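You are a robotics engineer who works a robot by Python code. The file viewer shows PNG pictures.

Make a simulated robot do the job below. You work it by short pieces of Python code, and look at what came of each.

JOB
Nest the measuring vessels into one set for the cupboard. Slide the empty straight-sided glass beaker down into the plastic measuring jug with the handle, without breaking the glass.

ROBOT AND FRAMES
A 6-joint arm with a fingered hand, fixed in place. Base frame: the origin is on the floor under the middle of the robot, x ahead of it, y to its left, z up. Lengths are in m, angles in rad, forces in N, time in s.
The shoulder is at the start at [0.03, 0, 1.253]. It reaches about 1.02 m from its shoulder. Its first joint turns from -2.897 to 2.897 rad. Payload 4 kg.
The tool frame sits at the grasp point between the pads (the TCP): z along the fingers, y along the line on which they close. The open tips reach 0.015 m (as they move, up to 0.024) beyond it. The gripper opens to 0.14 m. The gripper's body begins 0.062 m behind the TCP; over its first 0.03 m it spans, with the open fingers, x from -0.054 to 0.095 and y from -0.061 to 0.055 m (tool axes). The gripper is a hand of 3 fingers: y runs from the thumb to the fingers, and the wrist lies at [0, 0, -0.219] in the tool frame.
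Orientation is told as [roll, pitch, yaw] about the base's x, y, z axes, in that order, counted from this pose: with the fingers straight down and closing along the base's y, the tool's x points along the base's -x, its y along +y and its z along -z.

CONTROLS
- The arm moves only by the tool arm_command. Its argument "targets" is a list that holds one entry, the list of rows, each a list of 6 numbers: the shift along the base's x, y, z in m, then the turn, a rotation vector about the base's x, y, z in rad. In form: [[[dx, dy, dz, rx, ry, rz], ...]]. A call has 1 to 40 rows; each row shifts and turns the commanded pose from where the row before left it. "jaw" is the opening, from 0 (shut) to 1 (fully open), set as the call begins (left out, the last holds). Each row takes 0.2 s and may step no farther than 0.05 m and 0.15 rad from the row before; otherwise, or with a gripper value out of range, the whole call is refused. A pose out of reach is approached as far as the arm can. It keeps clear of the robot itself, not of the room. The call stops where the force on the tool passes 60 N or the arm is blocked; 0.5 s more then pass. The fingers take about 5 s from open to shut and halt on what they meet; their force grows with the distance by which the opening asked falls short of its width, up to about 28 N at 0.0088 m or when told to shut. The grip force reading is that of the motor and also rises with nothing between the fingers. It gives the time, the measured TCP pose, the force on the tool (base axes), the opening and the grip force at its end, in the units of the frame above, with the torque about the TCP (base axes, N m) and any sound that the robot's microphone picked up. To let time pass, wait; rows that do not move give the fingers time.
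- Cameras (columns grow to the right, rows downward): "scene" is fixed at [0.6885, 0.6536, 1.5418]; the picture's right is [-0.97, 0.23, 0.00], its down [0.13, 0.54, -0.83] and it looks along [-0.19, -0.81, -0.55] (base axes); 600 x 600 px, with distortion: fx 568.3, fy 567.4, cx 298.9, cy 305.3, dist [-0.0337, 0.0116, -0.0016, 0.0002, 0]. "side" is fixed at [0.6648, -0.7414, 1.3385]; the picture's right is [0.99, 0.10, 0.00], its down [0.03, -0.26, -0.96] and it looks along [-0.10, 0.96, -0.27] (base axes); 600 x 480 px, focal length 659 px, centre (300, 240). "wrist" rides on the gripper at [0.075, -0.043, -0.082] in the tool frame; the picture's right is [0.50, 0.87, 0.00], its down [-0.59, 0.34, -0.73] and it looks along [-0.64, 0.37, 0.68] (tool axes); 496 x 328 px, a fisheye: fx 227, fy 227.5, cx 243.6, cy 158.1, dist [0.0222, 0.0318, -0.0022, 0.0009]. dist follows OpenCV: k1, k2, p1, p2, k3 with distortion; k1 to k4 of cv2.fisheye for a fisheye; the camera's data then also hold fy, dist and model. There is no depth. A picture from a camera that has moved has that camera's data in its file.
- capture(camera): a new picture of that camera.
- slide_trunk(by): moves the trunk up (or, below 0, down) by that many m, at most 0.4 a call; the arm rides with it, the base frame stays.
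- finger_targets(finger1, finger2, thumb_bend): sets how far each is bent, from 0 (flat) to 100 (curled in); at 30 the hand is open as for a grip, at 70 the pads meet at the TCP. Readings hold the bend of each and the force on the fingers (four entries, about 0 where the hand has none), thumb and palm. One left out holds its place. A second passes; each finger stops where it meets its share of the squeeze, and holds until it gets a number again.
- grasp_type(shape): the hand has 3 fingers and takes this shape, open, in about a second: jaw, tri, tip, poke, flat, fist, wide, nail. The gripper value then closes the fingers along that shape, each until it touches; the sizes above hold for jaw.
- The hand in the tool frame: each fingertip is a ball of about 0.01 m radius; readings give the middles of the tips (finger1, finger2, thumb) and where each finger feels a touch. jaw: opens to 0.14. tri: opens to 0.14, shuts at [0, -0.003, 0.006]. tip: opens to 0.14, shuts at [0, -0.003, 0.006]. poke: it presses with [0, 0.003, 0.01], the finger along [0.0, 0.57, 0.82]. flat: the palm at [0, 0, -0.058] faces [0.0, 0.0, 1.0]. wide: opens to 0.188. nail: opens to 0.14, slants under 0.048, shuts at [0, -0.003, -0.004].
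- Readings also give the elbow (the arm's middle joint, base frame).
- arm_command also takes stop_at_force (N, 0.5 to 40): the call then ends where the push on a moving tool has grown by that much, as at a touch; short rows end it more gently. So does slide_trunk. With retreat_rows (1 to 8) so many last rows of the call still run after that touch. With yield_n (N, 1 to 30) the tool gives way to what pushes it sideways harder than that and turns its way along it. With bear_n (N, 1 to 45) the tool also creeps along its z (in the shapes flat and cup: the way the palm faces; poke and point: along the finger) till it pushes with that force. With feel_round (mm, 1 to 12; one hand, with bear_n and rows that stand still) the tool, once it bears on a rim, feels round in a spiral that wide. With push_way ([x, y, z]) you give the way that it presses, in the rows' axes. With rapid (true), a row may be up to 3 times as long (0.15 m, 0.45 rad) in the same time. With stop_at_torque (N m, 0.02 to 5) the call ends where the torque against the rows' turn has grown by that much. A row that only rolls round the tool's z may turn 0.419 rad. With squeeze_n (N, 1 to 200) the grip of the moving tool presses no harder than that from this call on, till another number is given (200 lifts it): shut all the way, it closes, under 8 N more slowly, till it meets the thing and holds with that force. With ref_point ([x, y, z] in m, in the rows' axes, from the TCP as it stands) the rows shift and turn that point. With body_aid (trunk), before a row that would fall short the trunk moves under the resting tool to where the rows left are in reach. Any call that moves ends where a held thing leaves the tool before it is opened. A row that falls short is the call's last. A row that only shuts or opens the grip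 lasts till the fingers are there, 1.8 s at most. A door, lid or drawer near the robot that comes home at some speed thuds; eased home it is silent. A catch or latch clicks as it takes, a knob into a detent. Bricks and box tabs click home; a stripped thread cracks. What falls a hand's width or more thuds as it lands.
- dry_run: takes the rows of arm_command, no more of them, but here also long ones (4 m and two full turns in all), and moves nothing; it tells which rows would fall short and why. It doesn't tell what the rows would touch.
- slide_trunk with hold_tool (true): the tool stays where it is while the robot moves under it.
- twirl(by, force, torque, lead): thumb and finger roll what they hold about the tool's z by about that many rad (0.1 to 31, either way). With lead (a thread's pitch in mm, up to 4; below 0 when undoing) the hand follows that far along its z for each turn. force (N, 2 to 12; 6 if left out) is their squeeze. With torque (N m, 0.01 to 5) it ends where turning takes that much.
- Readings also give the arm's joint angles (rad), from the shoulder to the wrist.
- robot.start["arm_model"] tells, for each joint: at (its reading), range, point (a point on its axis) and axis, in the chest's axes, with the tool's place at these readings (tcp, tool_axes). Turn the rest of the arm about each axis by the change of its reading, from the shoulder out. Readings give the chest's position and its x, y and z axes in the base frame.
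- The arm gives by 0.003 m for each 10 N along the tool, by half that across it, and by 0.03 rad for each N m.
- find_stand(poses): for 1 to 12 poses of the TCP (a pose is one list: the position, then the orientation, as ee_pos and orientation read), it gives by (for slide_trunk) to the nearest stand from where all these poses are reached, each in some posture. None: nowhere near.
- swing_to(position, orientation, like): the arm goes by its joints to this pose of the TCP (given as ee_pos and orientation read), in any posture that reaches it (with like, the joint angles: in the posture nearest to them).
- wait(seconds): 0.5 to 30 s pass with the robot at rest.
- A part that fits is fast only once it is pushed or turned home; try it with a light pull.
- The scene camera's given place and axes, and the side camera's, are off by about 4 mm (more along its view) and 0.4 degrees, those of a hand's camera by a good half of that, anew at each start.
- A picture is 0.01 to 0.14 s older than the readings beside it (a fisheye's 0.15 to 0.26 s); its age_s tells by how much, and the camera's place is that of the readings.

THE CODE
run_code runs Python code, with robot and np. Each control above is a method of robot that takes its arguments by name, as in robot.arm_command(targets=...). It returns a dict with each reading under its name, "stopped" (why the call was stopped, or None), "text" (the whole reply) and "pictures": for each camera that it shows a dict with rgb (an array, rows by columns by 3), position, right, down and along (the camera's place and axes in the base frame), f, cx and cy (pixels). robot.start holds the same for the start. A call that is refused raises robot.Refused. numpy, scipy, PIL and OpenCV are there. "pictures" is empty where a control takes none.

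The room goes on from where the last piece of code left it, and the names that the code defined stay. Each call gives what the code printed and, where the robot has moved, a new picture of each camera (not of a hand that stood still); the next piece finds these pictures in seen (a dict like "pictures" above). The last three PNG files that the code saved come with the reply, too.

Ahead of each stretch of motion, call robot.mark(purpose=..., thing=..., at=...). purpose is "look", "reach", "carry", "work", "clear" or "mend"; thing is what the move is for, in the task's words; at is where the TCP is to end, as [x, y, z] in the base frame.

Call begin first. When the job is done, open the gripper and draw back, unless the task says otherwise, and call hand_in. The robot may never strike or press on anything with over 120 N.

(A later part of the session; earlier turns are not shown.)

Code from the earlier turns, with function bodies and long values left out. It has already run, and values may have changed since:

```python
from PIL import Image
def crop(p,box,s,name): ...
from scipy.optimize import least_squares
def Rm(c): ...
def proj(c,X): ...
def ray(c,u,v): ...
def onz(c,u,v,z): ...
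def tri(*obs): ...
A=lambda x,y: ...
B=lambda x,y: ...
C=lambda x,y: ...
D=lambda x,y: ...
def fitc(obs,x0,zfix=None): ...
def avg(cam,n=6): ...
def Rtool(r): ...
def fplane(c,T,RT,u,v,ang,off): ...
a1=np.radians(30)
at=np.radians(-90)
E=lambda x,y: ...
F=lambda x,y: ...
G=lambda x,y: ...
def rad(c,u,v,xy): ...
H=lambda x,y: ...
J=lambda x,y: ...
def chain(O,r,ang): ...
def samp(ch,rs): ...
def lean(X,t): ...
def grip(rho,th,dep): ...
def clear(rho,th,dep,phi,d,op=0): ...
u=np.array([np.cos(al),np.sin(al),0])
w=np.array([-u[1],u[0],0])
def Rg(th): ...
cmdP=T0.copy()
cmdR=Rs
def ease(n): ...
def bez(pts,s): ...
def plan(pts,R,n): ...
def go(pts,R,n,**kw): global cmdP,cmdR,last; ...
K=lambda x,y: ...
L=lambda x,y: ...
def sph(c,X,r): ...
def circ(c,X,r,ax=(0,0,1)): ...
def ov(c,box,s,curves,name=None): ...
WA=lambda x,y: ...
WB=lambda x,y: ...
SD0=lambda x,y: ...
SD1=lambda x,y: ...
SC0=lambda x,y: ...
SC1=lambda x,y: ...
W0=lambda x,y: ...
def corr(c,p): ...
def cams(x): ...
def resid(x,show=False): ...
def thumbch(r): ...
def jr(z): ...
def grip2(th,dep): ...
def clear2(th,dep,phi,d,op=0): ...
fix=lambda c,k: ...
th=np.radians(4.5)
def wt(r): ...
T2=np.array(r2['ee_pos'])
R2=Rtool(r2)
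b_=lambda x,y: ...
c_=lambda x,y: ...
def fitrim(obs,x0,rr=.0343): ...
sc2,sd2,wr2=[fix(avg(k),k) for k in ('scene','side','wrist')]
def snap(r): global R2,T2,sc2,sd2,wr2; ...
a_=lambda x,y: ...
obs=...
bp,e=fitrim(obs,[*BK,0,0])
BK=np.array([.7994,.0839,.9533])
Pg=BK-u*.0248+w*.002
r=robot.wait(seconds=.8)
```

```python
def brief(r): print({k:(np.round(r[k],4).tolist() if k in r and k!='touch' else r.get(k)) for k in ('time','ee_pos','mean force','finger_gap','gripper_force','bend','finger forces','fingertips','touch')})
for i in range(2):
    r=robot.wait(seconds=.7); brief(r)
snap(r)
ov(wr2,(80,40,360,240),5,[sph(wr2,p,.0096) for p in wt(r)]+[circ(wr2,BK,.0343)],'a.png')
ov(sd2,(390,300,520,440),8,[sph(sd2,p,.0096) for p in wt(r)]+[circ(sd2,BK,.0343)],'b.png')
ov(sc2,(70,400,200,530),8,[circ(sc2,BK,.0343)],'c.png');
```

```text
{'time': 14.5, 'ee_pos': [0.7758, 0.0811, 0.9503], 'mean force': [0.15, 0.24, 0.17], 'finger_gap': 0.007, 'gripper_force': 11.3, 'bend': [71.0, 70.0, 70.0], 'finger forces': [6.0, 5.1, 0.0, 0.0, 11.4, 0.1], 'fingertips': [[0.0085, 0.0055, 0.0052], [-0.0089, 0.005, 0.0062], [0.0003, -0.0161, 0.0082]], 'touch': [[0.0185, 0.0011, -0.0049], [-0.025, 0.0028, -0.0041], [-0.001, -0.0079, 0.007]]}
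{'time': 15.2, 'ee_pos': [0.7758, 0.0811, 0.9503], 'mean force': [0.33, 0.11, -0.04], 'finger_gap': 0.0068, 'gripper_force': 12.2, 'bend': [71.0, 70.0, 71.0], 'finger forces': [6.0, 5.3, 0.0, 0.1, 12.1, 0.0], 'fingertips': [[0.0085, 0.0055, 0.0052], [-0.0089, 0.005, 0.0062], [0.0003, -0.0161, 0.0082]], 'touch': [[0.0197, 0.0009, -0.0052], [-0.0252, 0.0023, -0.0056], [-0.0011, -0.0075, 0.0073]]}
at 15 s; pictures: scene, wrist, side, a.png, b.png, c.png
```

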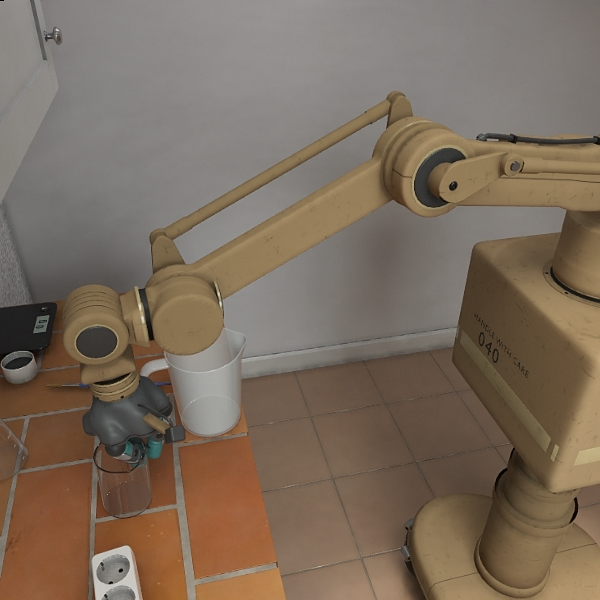

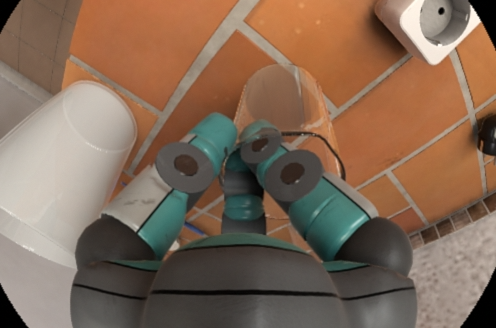

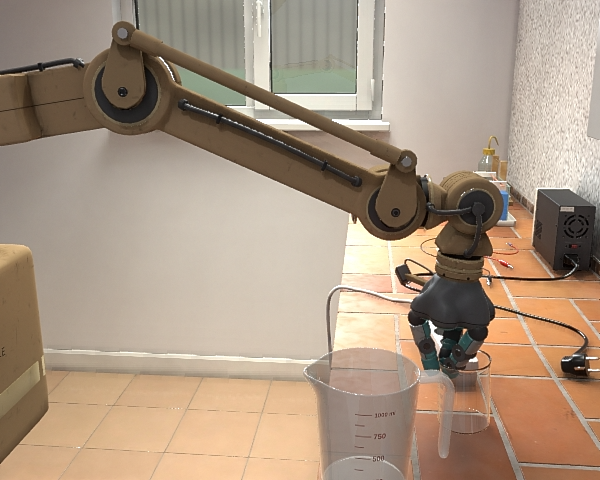

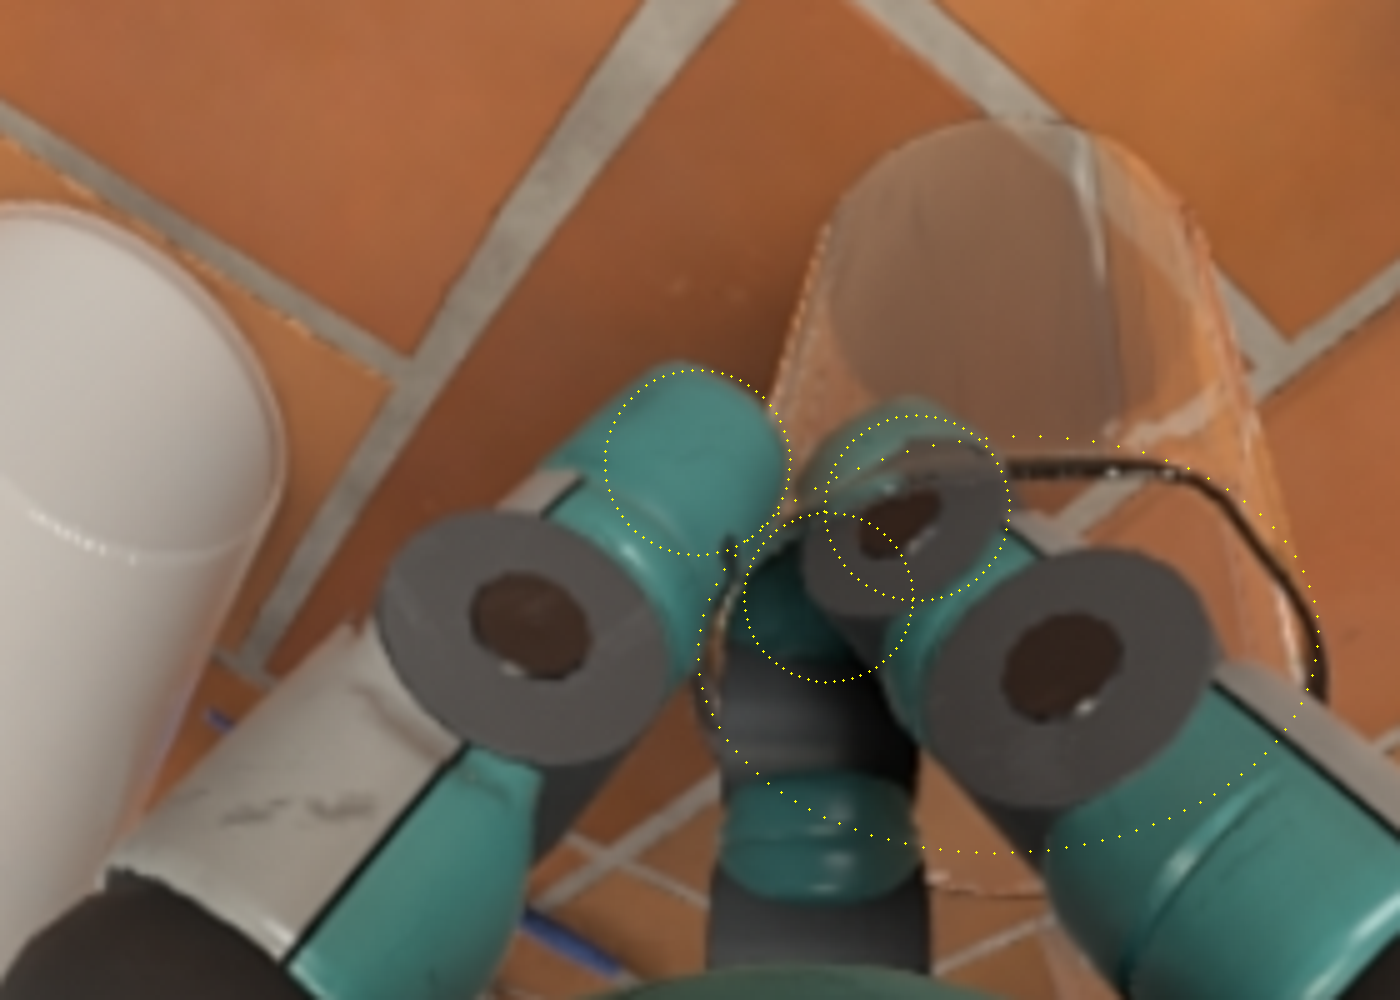

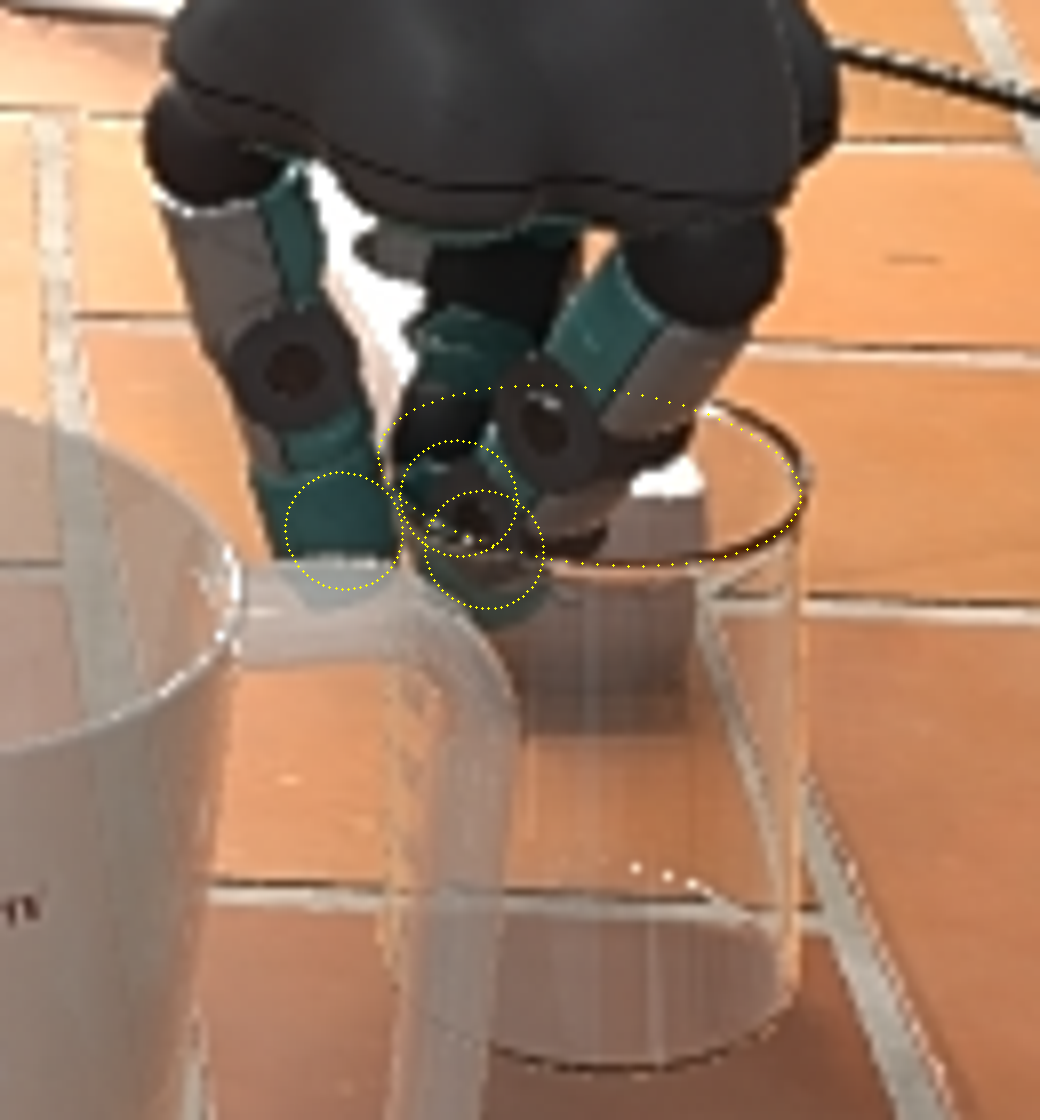

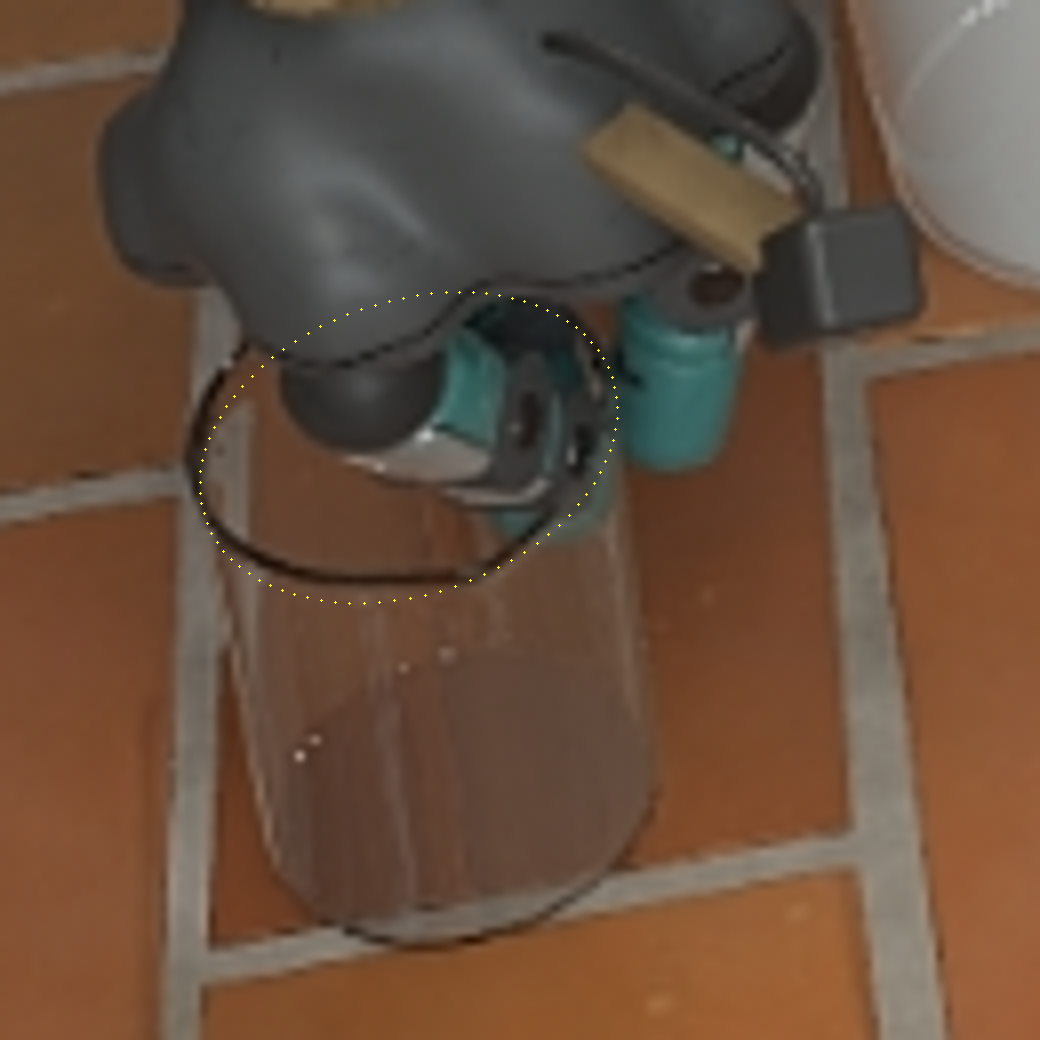

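```python
def frame(p):
    ax=np.array([p[3],p[4],1.]);ax/=np.linalg.norm(ax);e1=np.cross(ax,[0,1,0.]);e1/=np.linalg.norm(e1);return ax,e1,np.cross(ax,e1)
def fitbk(obs,walls,x0,rr=.0343):
    def res(p):
        ax,e1,e2=frame(p);a=np.linspace(0,2*np.pi,720)
        X=p[:3]+rr*(np.outer(np.cos(a),e1)+np.outer(np.sin(a),e2));o=[]
        for cc,pts in obs:
            cu=proj(cc,X)
            for q in pts:
                i=np.argmin(np.linalg.norm(cu[:-1]-q,axis=1)); tt=cu[i+1]-cu[i]; tt/=np.linalg.norm(tt); e=cu[i]-q; o.append(e[0]*tt[1]-e[1]*tt[0])
        for cc,pts in walls:
            for q in pts:
                oo,d=ray(cc,*q); n=np.cross(d,ax); n/=np.linalg.norm(n); o.append((abs(n@(oo-p[:3]))-p[5])/.0008)
        return o
    s=least_squares(res,[*x0[:5],.0338],x_scale=[.001]*3+[.02]*2+[.001],loss='soft_l1'); return s.x,np.round(s.fun,1)
obs=[(wr2,[a_(*p) for p in [(702,690),(712,620),(1020,468),(1300,610),(1320,680),(980,893)]]),
     (sd2,[b_(*p) for p in [(397,455),(420,510),(640,560),(720,553),(780,522),(803,480),(775,428),(730,404)]]),
     (sc2,[c_(*p) for p in [(570,330),(597,375),(191,455),(205,395),(240,350),(215,525),(280,568),(350,579)]])]
walls=[(wr2,[a_(*p) for p in [(775,385),(822,240),(1205,240),(1255,390)]]),(sd2,[b_(*p) for p in [(390,700),(378,930),(802,620),(798,960)]]),(sc2,[c_(*p) for p in [(228,640),(272,850),(632,540),(657,760)]])]
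bp,e=fitbk(obs,walls,[*BK,0,0]); print(bp,e)
def intool(bp):
    ax=R2.T@frame(bp)[0]; p=R2.T@(bp[:3]-T2); print('rim in tool',p,'axis',ax,np.degrees(np.arcsin(ax[:2]))); return p,ax
pT,aT=intool(bp)
print('thumb j2',fplane(wr2,T2,R2,*a_(532,626),at,.0115),'f1',fplane(wr2,T2,R2,*a_(1063,667),a1,.0115),fplane(wr2,T2,R2,*a_(900,525),a1,.0104))
def bkcurves(c,pT,aT):
    p=T2+R2@pT; a=R2@aT; return [circ(c,p,.0343,a),circ(c,p-a*.093,.0335,a)]
wrg=wr2
```

```text
[ 0.8006  0.0823  0.9561 -0.0499 -0.0332  0.034 ] [-0.5 -0.8  0.4 -0.6 -0.1  2.7 -1.3  0.4 -0.1  0.4 -0.3 -1.  -0.7 -0.8
 -0.8 -1.  -0.4  0.4  0.7 -0.4 -0.  -0.   0.2 -0.7  0.1  0.9 -0.6  1.7
 -0.6  0.7 -0.7 -0.7  1.  -0.3]
rim in tool [-0.0029  0.0241 -0.0077] axis [-0.0295 -0.1351 -0.9904] [-1.6915 -7.7662]
thumb j2 [ 0.0314 -0.0294] f1 [ 0.0255 -0.0307] [ 0.013  -0.0087]
at 15 s; pictures: none, as the robot has not moved
```

```python
robot.mark(purpose='carry',thing='glass beaker',at=[.66,-.064,.952])
r=go([cmdP+[-.001,0,.014]],cmdR,5)
snap(r)
ov(wr2,(80,40,360,240),5,bkcurves(wr2,pT,aT),'a.png')
ov(sd2,(390,300,520,440),8,bkcurves(sd2,pT,aT),'b.png')
ov(sc2,(70,400,200,530),8,bkcurves(sc2,pT,aT),'c.png');
```

```text
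time: 16.5
ee_pos: [0.7737, 0.0815, 0.966]
orientation: [-0.081, -0.005, -1.407]
wrist_force: [0.4, 0.0, -1.1]
wrist_torque: [0.03, -0.01, 0.01]
finger_gap: 0.007
gripper_force: 14.6
shape: fingers
bend: [71.0, 70.0, 72.0]
finger forces: [8.3, 8.5, 0.0, 0.1, 12.6, 0.0]
fingertips: [[0.0093, 0.0054, 0.0058], [-0.0089, 0.005, 0.0062], [0.0005, -0.0145, 0.0081]]
touch: [[0.0111, 0.0001, 0.0053], [-0.0103, -0.0003, 0.0048], [0.0005, -0.0075, 0.0071]]
joint angles: [-0.11, 1.388, 0.0, 1.983, -0.009, 1.651, -0.054]
elbow: [0.3861, 0.0412, 1.3195]
joints allow a turn about the tool's z of: [2.967, -2.967]
trunk travel left (down, up): [-0.252, 0.338]
chest position: [-0.0, 0.0003, 1.2521]
chest axes: [[1.0, 0.0, -0.0005], [0.0, 1.0, -0.0001], [0.0005, 0.0001, 1.0]]
at 17 s; pictures: scene, wrist, side, a.png, b.png, c.png
```

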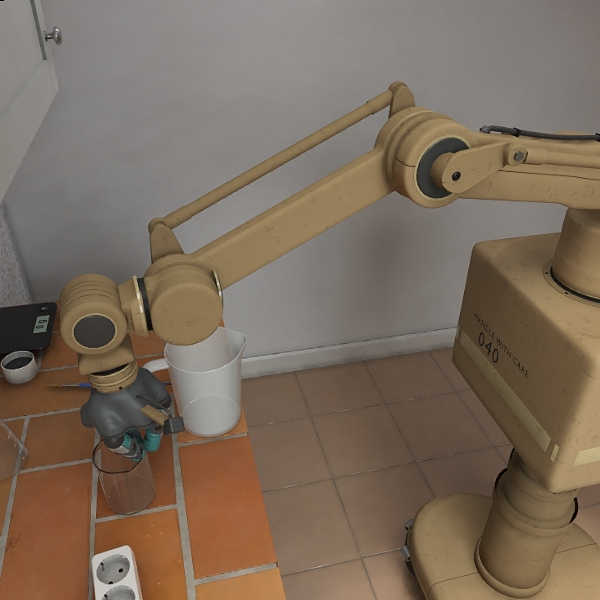

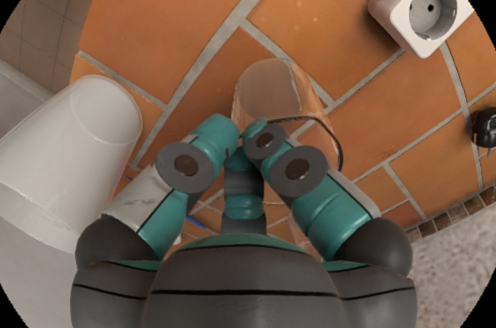

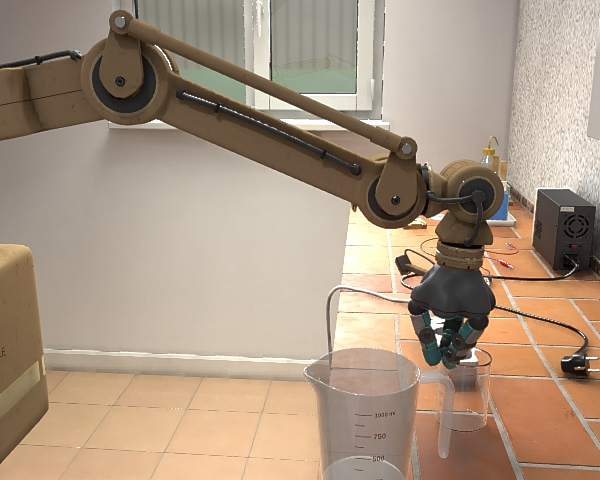

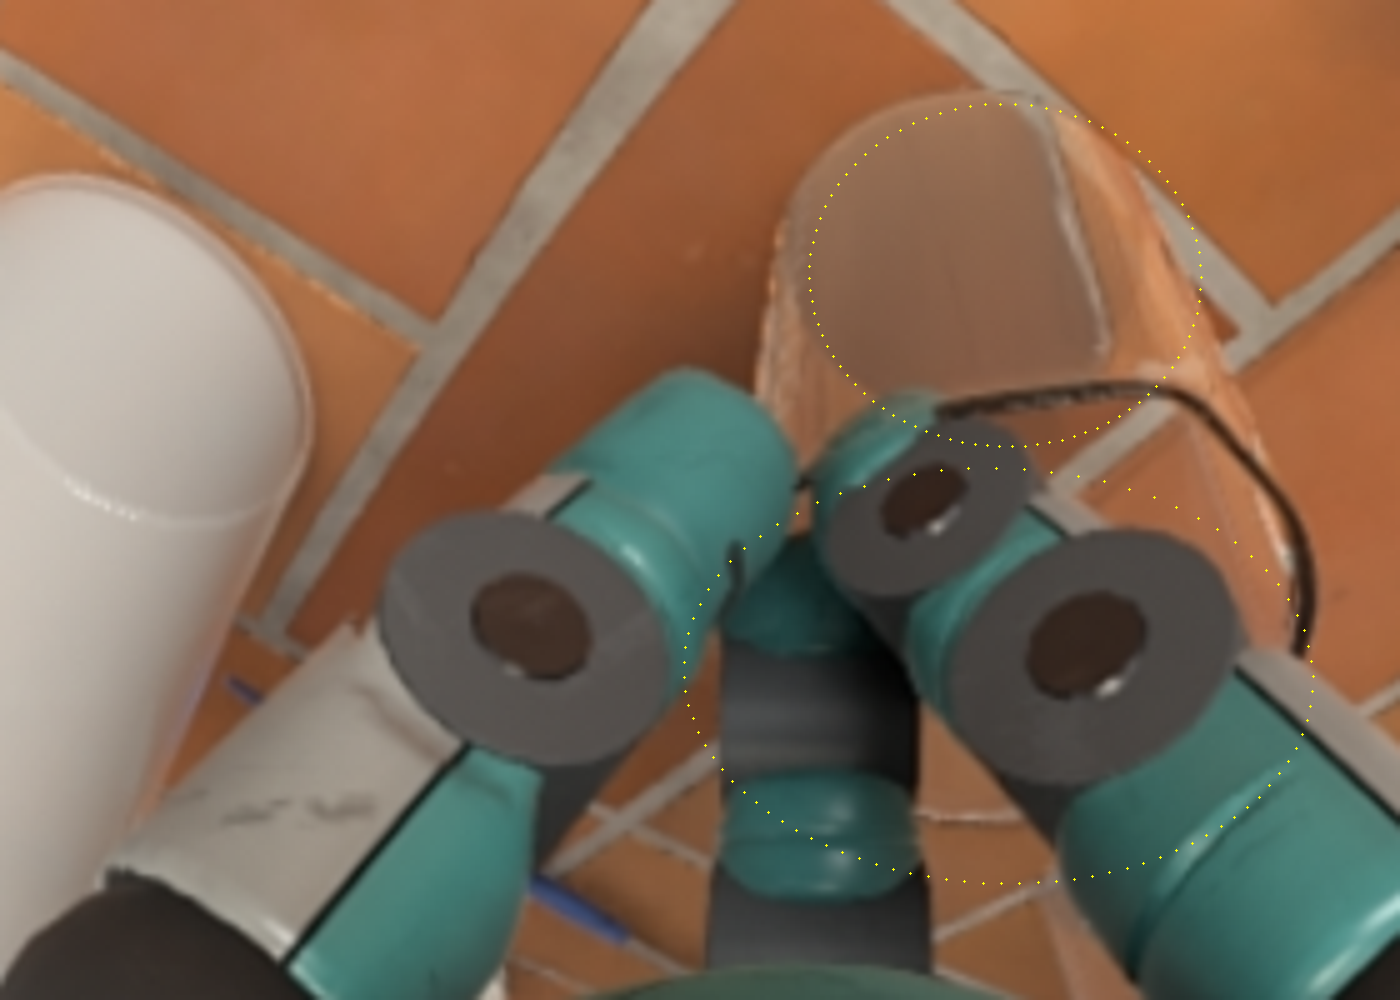

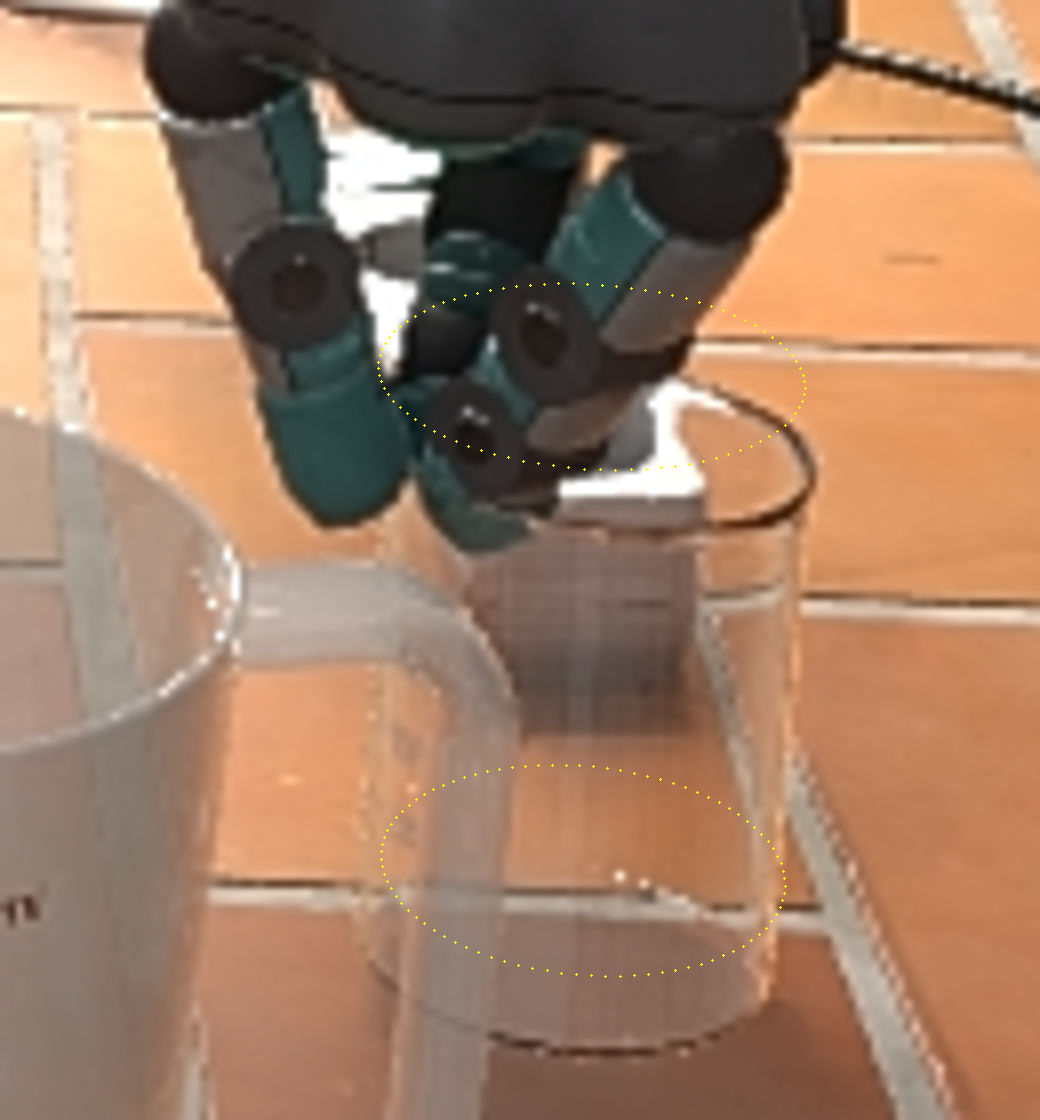

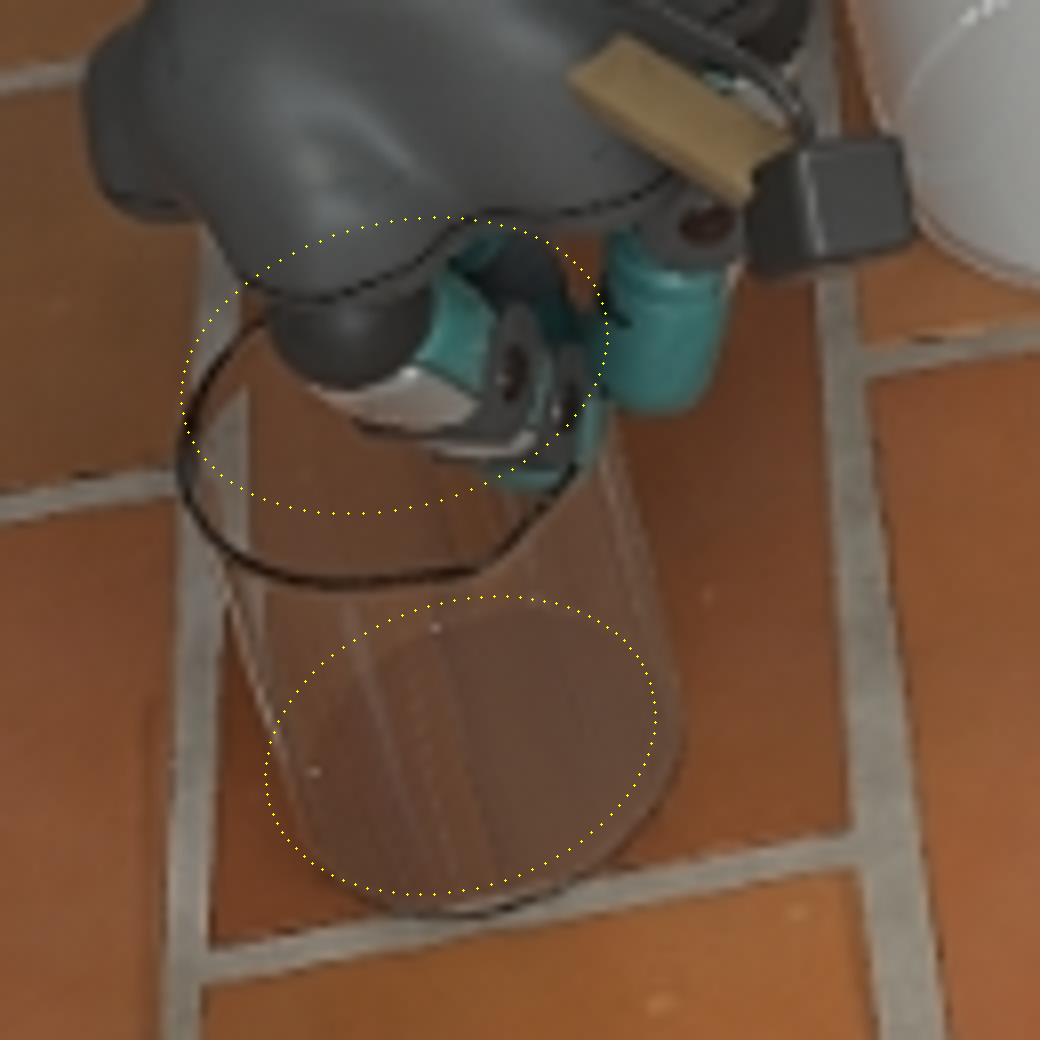

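```python
obs=[(wr2,[a_(*p) for p in [(805,482),(950,411),(1290,520),(1305,580),(1300,640),(970,819)]]),
     (sd2,[b_(*p) for p in [(560,518),(640,528),(720,526),(780,510),(812,470),(790,425),(730,394)]]),
     (sc2,[c_(*p) for p in [(260,322),(215,365),(190,415),(184,470),(210,535),(270,574),(340,583)]])]
walls=[(wr2,[a_(*p) for p in [(757,380),(778,240),(1160,225),(1225,360)]]),(sd2,[b_(*p) for p in [(372,700),(358,900),(800,620),(773,970)]]),(sc2,[c_(*p) for p in [(228,620),(300,830),(630,480),(680,700)]])]
bp,e=fitbk(obs,walls,[*BK,0,0]); print(bp,e); pT,aT=intool(bp)
print('f1',fplane(wr2,T2,R2,*a_(1087,645),a1,.0115),fplane(wr2,T2,R2,*a_(924,501),a1,.0104))
r=robot.wait(seconds=1.5); brief(r)
snap(r)
ov(wr2,(80,40,360,240),5,bkcurves(wr2,pT,aT),'a.png')
ov(sd2,(390,300,520,440),8,bkcurves(sd2,pT,aT),'b.png')
ov(sc2,(70,400,200,530),8,bkcurves(sc2,pT,aT),'c.png');
```

```text
[0.8017 0.0837 0.9597 0.0184 0.0328 0.0343] [-0.7  0.1  0.5  0.   0.6  1.2  0.4  0.5  0.6  0.5 -0.6 -0.3 -0.5  0.2
  0.2 -0.2 -0.6 -0.3  0.1  0.  -0.2 -0.1 -0.4  0.3  0.3  0.2 -0.6  0.5
 -0.2 -0.1  0.9 -0.4]
rim in tool [-0.0023  0.0284  0.004 ] axis [ 0.0244 -0.0574 -0.9981] [ 1.3959 -3.2909]
f1 [ 0.0288 -0.0301] [ 0.017  -0.0079]
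{'time': 18.0, 'ee_pos': [0.7737, 0.0815, 0.9659], 'mean force': [-0.04, 0.08, -0.99], 'finger_gap': 0.0069, 'gripper_force': 15.0, 'bend': [71.0, 70.0, 72.0], 'finger forces': [8.3, 8.5, 0.0, 0.0, 12.5, 0.0], 'fingertips': [[0.0093, 0.0054, 0.0058], [-0.0089, 0.005, 0.0062], [0.0005, -0.0145, 0.0081]], 'touch': [[0.0108, -0.0006, 0.0051], [-0.012, 0.0002, 0.0056], [0.0001, -0.0067, 0.0072]]}
at 18 s; pictures: scene, wrist, side, a.png, b.png, c.png
```

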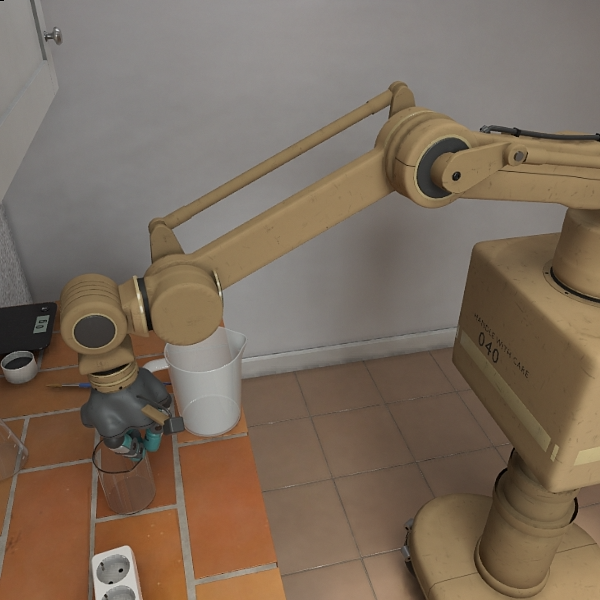

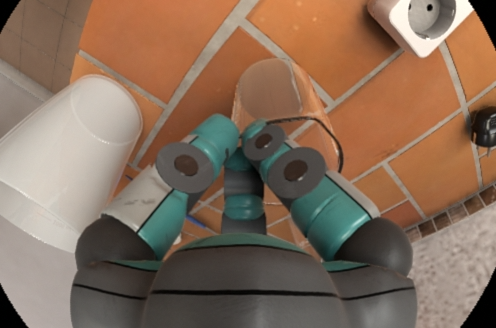

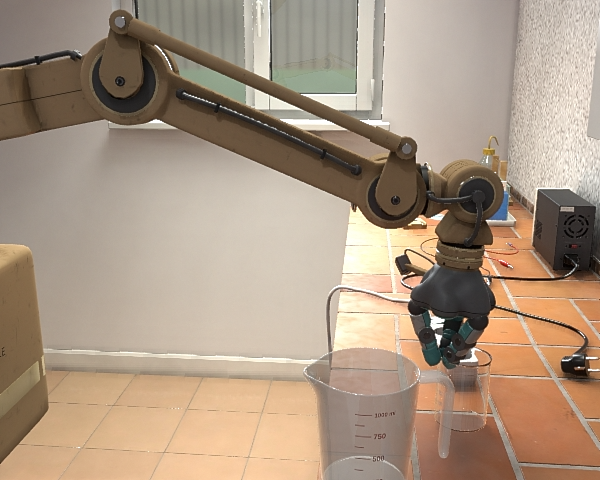

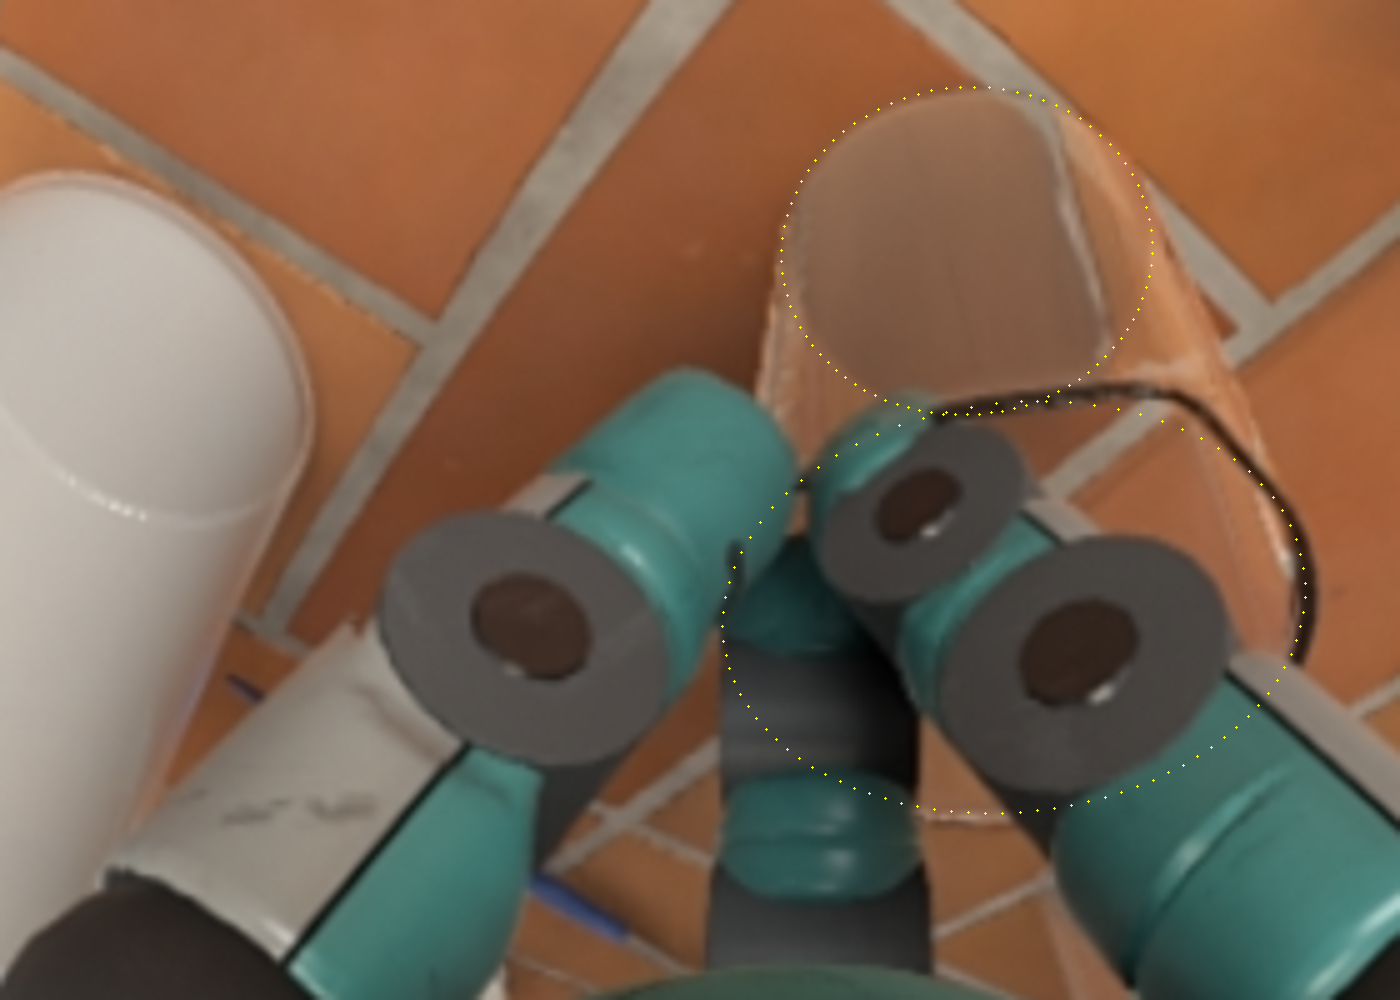

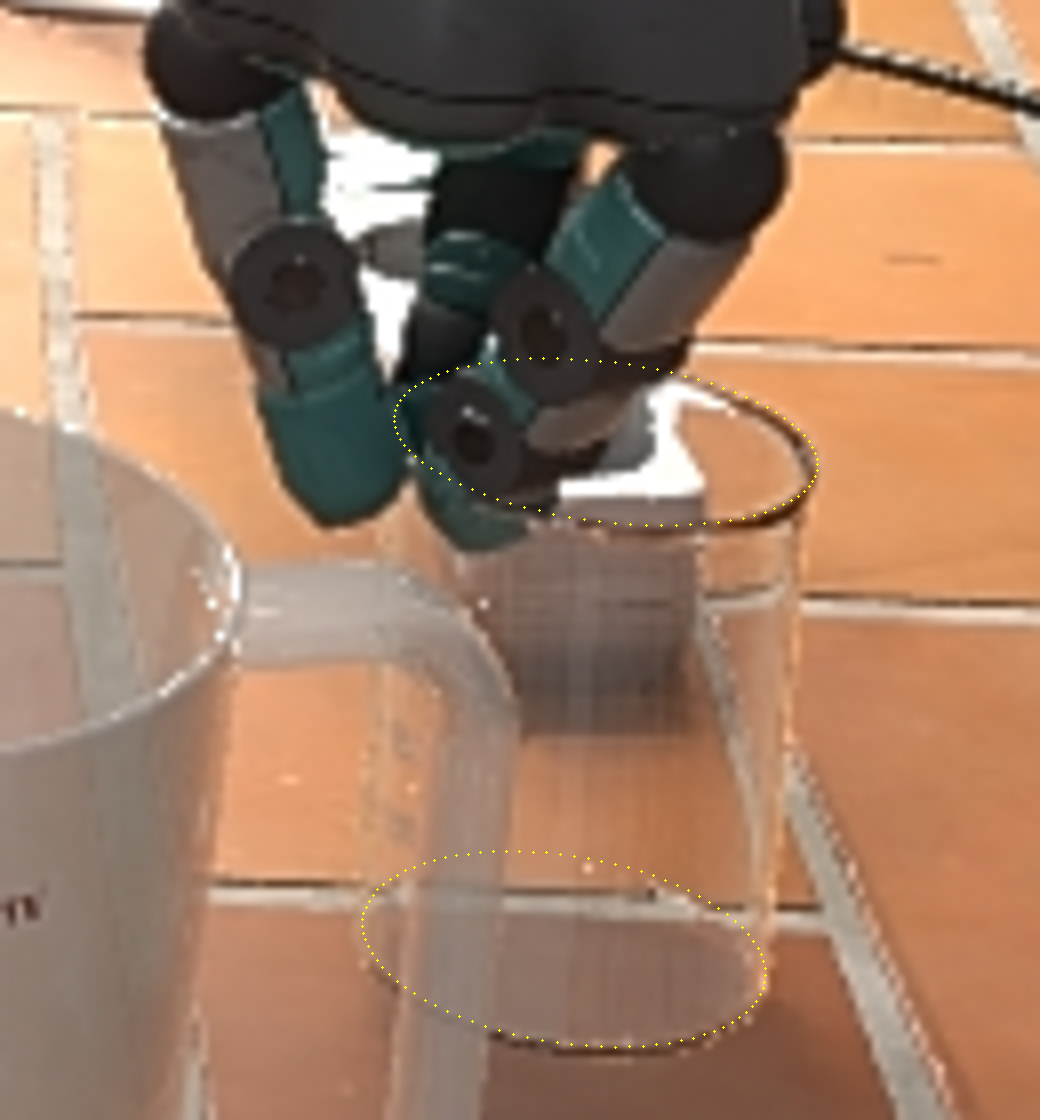

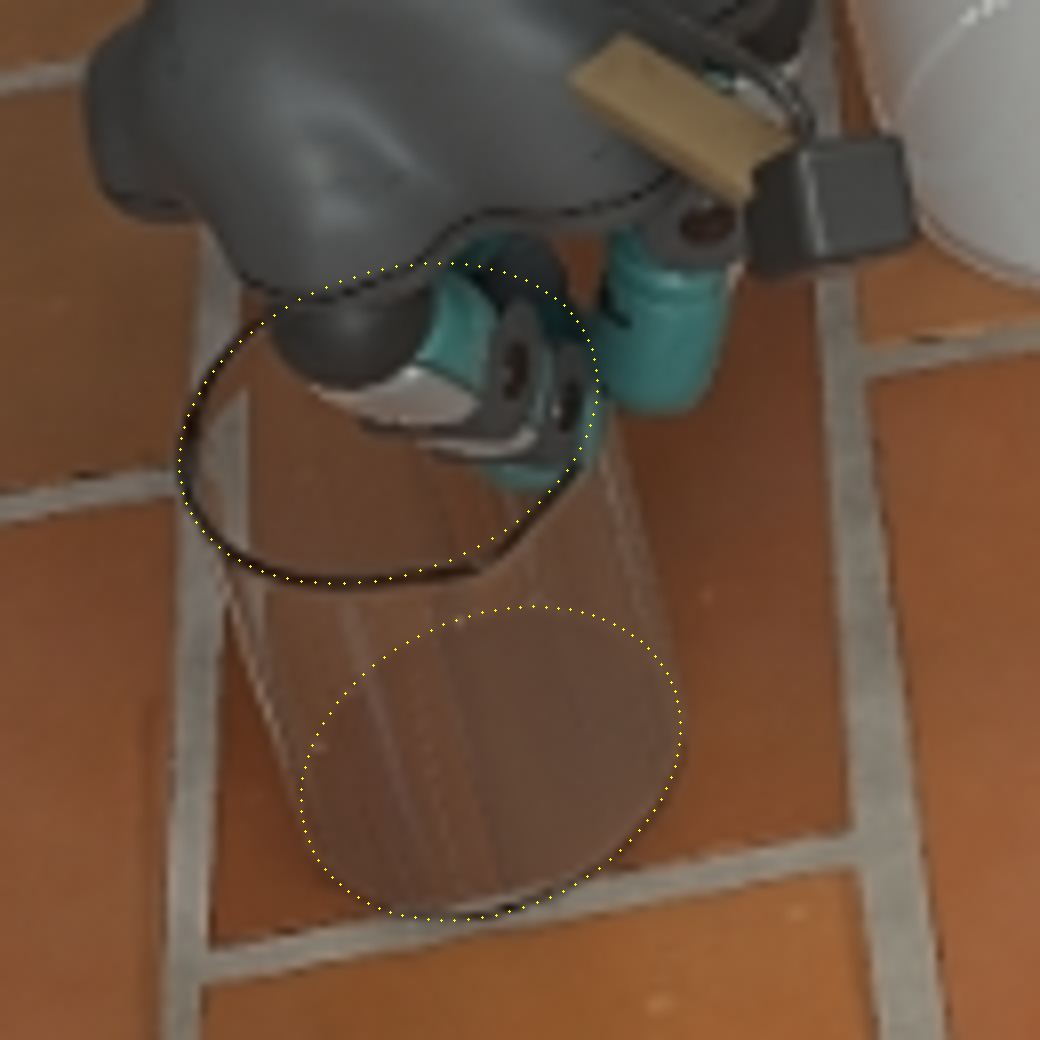

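```python
wrA=wr2
robot.mark(purpose='carry',thing='glass beaker',at=[.66,-.064,.96])
r=go([cmdP+[-.06,-.012,.003]],cmdR,7)
snap(r)
def cmp(a,b,name,box=(210,50,360,215),s=5):
    A_=ov(a,box,s,[]);B_=ov(b,box,s,[]); Dd=np.clip(128+2*(A_.astype(int)-B_),0,255).astype('uint8')
    Image.fromarray(np.hstack([B_,Dd])).save(name)
cmp(wrA,wr2,'a.png')
ov(sd2,(340,290,470,440),7,bkcurves(sd2,pT,aT),'b.png');
```

```text
time: 19.7
ee_pos: [0.7142, 0.0695, 0.9676]
orientation: [-0.079, -0.005, -1.407]
wrist_force: [0.0, -0.3, -0.1]
wrist_torque: [-0.01, 0.05, 0.0]
finger_gap: 0.0069
gripper_force: 14.7
shape: fingers
bend: [71.0, 70.0, 72.0]
finger forces: [8.2, 8.3, 0.0, 0.0, 12.5, 0.0]
fingertips: [[0.0093, 0.0054, 0.0058], [-0.0089, 0.005, 0.0062], [0.0005, -0.0145, 0.0081]]
touch: [[0.0109, -0.0006, 0.0053], [-0.0111, -0.0003, 0.005], [-0.0005, -0.0077, 0.0069]]
joint angles: [-0.103, 1.183, 0.0, 2.22, -0.009, 1.649, -0.061]
elbow: [0.3656, 0.0367, 1.3892]
joints allow a turn about the tool's z of: [2.967, -2.793]
trunk travel left (down, up): [-0.252, 0.338]
chest position: [-0.0001, 0.0003, 1.2521]
chest axes: [[1.0, 0.0, -0.0004], [0.0, 1.0, -0.0002], [0.0004, 0.0002, 1.0]]
at 20 s; pictures: scene, wrist, side, a.png, b.png
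```

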